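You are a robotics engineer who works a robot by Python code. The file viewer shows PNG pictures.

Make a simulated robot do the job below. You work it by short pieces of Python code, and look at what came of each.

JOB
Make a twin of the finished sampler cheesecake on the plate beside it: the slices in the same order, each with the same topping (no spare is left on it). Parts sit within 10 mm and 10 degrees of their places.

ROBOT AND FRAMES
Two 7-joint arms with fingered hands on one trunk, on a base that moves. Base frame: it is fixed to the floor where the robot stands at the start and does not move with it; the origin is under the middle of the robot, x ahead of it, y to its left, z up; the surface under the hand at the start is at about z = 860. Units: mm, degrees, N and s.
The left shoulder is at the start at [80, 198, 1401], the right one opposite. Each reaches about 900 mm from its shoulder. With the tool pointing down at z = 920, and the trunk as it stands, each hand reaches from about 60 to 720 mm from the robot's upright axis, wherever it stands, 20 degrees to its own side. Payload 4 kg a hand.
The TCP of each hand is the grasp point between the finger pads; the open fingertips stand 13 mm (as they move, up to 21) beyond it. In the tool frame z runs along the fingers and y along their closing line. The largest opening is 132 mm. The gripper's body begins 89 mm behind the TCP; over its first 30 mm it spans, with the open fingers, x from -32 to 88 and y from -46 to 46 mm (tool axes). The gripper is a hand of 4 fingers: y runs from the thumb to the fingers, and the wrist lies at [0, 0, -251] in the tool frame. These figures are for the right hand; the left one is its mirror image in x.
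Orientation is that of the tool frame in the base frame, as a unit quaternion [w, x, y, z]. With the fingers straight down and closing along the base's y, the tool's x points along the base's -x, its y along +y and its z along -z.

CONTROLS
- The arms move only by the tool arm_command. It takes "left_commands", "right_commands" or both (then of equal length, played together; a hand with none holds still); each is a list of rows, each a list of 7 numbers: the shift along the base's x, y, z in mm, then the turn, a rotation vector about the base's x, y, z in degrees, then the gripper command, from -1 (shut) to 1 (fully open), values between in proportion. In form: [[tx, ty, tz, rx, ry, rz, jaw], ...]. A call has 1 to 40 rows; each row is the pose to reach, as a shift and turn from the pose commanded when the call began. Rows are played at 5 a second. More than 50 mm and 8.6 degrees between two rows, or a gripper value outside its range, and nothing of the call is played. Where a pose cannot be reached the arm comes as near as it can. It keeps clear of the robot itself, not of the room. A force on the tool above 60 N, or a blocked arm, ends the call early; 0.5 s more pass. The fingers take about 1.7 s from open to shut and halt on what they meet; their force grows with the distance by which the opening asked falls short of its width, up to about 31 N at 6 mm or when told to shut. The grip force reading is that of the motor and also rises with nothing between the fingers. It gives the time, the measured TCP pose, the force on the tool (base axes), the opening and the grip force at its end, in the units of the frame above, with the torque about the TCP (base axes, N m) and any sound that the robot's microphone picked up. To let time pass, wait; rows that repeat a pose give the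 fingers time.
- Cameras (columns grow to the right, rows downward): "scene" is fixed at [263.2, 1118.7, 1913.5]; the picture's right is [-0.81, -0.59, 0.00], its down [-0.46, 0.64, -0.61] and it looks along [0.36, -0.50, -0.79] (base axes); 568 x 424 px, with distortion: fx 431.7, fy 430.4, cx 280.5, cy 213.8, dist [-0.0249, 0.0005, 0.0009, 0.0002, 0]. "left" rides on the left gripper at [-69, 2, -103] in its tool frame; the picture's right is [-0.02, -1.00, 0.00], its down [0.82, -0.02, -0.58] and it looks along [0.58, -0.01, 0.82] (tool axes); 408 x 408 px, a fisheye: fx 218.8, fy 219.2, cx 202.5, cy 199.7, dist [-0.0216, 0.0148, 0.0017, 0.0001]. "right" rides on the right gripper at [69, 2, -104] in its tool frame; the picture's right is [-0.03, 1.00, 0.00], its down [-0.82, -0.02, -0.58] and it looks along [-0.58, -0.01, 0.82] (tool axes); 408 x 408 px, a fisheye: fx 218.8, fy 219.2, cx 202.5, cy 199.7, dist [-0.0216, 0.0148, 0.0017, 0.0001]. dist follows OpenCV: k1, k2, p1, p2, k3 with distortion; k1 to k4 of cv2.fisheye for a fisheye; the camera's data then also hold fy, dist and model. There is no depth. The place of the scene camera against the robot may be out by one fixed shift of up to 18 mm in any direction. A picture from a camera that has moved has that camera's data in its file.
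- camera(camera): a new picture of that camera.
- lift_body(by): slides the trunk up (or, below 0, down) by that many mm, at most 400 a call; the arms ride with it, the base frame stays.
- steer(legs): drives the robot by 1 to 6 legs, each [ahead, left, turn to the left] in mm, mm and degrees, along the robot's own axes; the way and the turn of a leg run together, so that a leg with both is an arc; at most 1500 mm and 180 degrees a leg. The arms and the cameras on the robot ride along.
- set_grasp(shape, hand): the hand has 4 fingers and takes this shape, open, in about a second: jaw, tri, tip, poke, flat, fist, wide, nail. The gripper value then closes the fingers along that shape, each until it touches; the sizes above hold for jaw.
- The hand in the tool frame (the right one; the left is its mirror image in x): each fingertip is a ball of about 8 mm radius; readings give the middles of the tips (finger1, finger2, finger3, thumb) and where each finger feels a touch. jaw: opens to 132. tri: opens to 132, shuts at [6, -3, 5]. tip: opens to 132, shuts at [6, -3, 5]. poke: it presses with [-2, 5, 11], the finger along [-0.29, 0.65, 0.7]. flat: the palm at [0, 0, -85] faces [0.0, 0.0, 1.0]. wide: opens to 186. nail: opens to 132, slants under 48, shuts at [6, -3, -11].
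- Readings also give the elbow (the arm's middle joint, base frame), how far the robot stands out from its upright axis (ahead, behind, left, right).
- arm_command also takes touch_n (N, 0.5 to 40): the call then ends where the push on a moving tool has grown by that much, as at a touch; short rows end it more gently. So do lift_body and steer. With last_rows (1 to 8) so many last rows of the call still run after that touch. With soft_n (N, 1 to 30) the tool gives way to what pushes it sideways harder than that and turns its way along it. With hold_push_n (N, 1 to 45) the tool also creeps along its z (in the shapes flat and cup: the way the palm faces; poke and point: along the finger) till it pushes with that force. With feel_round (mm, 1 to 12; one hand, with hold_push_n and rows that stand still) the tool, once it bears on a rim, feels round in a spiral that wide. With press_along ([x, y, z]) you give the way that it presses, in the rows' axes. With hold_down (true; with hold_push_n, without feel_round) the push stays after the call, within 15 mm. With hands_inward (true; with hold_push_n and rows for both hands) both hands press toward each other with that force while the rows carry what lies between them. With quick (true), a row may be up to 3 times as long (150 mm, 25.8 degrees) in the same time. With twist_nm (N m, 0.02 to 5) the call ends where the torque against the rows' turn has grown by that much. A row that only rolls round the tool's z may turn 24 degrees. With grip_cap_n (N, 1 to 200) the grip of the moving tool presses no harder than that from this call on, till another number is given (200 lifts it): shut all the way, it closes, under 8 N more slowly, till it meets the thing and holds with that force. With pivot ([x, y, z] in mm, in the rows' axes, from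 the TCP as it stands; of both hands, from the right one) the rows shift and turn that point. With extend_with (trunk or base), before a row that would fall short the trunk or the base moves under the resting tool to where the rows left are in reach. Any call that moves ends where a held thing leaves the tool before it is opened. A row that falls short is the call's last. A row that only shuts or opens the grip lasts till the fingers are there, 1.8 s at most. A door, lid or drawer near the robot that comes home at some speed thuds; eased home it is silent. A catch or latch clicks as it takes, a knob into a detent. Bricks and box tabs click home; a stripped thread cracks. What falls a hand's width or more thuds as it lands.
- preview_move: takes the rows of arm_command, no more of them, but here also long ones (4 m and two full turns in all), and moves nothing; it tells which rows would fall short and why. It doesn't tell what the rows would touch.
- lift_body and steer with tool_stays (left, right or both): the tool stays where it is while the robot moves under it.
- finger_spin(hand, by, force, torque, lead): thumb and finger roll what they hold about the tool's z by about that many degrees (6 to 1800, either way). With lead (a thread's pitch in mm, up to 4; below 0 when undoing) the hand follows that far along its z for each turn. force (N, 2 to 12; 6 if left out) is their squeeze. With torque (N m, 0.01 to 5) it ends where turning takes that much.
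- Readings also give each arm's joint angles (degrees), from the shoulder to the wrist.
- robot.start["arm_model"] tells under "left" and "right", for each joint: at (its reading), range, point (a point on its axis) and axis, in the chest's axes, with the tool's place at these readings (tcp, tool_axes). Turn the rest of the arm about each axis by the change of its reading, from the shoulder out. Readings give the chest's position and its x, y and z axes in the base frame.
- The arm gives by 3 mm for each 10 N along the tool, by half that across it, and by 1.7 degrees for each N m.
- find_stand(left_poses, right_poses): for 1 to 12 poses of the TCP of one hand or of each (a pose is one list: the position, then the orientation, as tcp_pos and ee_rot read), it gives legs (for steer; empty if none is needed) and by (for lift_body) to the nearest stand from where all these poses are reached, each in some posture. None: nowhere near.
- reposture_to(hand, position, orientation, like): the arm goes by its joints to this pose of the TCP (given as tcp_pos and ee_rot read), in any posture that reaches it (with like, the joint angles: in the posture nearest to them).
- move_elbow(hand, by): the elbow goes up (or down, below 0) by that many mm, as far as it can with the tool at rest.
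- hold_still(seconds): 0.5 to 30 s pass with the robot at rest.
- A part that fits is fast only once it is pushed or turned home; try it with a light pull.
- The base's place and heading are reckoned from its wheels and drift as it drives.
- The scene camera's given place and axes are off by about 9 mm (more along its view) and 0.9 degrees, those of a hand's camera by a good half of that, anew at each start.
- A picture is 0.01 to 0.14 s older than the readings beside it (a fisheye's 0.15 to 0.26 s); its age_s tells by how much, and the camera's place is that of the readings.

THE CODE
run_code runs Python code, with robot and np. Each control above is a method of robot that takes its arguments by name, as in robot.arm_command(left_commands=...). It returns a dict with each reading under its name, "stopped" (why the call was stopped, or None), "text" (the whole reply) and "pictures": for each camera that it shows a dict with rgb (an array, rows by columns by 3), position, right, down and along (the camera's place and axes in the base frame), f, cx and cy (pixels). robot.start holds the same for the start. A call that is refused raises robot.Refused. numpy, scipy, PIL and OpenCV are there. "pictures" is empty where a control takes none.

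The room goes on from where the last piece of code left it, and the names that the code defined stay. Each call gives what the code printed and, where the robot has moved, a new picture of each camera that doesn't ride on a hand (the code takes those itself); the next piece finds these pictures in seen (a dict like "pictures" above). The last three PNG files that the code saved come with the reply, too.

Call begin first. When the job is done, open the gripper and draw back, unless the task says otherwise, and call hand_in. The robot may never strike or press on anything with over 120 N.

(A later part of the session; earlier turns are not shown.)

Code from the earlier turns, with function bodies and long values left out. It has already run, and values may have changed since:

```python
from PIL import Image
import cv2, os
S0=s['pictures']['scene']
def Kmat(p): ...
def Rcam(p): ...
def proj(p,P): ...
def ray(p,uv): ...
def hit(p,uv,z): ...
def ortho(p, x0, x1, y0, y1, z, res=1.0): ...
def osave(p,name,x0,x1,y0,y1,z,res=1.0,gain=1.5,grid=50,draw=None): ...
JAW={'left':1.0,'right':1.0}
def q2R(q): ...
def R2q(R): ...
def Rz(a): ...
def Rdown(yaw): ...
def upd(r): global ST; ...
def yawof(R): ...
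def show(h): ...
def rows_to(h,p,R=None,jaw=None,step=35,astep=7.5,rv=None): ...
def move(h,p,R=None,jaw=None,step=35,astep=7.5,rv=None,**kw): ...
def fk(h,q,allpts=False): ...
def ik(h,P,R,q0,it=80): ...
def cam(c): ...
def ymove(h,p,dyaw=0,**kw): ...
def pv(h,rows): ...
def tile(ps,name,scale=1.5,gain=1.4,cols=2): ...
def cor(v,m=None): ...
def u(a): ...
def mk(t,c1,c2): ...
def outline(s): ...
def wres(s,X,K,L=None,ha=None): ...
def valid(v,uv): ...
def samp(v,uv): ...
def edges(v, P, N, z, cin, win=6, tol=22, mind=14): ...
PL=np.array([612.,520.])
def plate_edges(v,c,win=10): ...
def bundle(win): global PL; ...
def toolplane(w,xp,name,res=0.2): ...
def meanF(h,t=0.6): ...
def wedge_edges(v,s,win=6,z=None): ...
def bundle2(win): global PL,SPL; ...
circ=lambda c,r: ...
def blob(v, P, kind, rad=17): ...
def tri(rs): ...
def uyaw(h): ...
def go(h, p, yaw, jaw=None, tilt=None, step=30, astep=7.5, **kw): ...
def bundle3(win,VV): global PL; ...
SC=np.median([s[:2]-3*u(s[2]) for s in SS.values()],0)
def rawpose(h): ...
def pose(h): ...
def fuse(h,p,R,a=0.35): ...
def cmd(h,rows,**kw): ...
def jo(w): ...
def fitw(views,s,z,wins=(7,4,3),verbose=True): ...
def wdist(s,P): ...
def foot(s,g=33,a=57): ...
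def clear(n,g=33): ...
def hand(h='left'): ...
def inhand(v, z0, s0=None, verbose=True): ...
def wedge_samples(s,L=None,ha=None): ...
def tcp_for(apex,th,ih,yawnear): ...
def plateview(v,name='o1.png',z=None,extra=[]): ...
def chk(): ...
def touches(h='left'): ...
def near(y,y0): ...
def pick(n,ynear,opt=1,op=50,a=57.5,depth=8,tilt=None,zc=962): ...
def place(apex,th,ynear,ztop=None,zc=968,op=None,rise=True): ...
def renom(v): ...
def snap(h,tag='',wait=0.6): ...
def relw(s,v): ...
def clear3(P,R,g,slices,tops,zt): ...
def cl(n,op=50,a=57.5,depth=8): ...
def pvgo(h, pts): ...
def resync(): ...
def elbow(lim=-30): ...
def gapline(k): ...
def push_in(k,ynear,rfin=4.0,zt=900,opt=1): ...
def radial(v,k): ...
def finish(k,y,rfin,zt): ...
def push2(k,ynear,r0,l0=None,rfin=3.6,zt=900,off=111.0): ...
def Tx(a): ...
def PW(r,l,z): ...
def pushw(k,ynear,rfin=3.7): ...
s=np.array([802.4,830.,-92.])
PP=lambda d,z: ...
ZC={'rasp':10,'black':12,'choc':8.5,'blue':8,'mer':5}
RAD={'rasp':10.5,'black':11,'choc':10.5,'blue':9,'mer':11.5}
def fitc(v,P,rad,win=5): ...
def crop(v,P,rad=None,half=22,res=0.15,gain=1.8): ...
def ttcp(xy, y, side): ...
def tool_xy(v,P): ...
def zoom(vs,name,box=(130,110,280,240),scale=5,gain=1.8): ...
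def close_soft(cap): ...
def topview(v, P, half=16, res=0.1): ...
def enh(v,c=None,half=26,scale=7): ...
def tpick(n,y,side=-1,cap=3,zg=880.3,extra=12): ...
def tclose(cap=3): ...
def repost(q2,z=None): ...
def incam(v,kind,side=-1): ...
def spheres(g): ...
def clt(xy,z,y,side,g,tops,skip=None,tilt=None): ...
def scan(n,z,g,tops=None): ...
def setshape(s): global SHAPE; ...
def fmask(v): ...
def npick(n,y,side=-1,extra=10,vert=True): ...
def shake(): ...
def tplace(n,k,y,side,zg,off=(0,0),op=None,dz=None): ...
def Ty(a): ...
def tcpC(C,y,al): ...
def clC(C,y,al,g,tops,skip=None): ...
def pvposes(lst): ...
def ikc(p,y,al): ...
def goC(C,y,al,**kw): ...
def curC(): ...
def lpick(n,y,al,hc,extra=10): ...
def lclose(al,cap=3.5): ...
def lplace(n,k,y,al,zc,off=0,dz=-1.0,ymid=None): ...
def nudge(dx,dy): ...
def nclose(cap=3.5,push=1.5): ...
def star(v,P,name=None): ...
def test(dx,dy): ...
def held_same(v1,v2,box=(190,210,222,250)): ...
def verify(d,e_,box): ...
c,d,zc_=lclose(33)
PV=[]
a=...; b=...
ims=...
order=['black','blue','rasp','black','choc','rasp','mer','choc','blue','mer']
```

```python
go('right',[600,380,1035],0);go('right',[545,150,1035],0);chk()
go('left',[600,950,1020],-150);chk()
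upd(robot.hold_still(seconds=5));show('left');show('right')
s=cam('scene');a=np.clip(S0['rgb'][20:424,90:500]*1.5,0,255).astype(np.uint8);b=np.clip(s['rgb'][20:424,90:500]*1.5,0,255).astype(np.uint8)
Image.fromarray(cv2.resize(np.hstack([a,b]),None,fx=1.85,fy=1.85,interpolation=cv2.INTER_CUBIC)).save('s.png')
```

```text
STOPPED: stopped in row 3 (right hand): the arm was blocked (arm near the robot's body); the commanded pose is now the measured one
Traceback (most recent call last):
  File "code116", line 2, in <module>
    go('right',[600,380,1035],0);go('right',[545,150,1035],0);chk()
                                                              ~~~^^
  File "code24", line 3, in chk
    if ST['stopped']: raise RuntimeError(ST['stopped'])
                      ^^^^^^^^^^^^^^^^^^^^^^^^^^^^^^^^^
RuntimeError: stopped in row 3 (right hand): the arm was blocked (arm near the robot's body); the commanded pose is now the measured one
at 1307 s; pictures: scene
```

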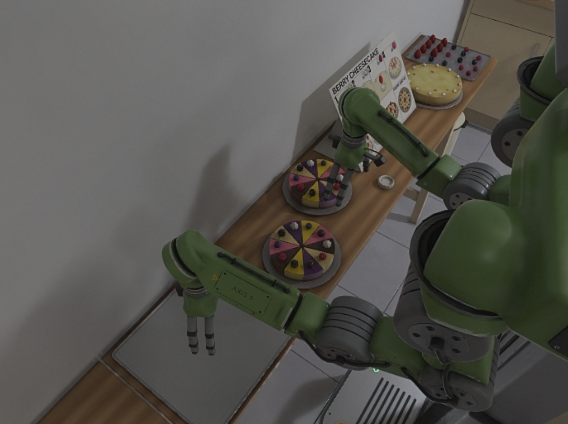

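```python
show('right')
go('right',[640,300,1035],0);chk();go('right',[590,140,1035],0);chk();go('right',[540,70,1035],0);chk()
go('left',[630,950,1010],-150);chk()
upd(robot.hold_still(seconds=5));show('left');show('right')
s=cam('scene');a=np.clip(S0['rgb'][20:424,90:500]*1.5,0,255).astype(np.uint8);b=np.clip(s['rgb'][20:424,90:500]*1.5,0,255).astype(np.uint8)
Image.fromarray(cv2.resize(np.hstack([a,b]),None,fx=1.85,fy=1.85,interpolation=cv2.INTER_CUBIC)).save('s.png')
```

```text
right p [ 595.2  359.3 1033.1] yaw 0.5 z [-0.002 -0.002 -1.   ] F [-0.8, 0.0, 0.2] open 132.2 gf 0.1 q [4.6, -41.9, 96.3, 56.8, 57.3, -144.6, -37.4] elb [295.2, 380.7, 1207.9]
left p [ 630.1  949.9 1009.6] yaw -150.0 z [-0.001 -0.002 -1.   ] F [-1.0, 0.8, 0.3] open 130.9 gf 0.1 q [23.9, -19.0, 85.1, 40.5, 51.1, -135.7, -32.9] elb [350.7, 828.3, 1206.8]
right p [ 540.2   69.8 1034.8] yaw -0.0 z [-0.    -0.001 -1.   ] F [0.3, 0.9, 0.5] open 132.2 gf 0.1 q [47.7, -12.9, 79.4, 45.9, 59.0, -146.6, -78.4] elb [338.2, 287.0, 1206.2]
at 1317 s; pictures: scene, s.png
```

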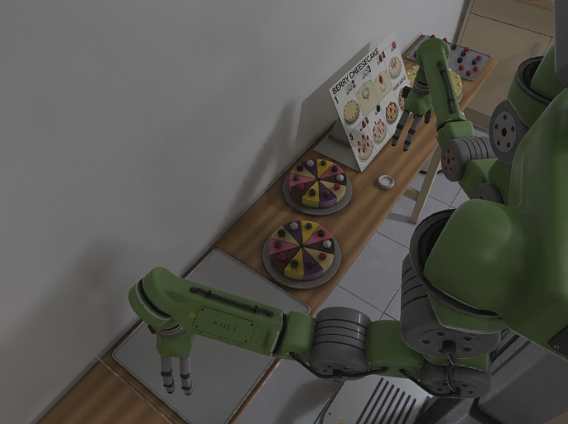

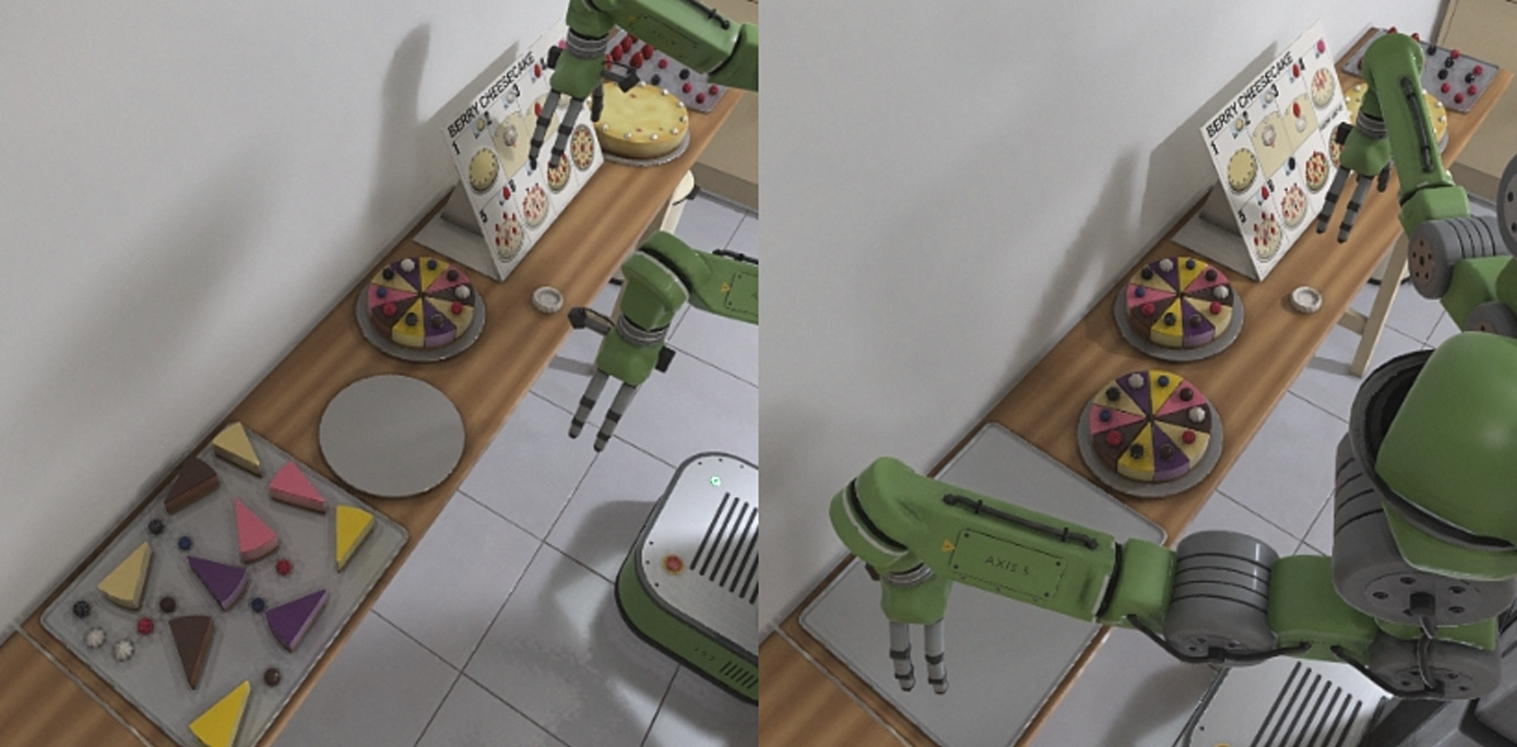

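Request:
hand_in()

```text
Handed in.
```

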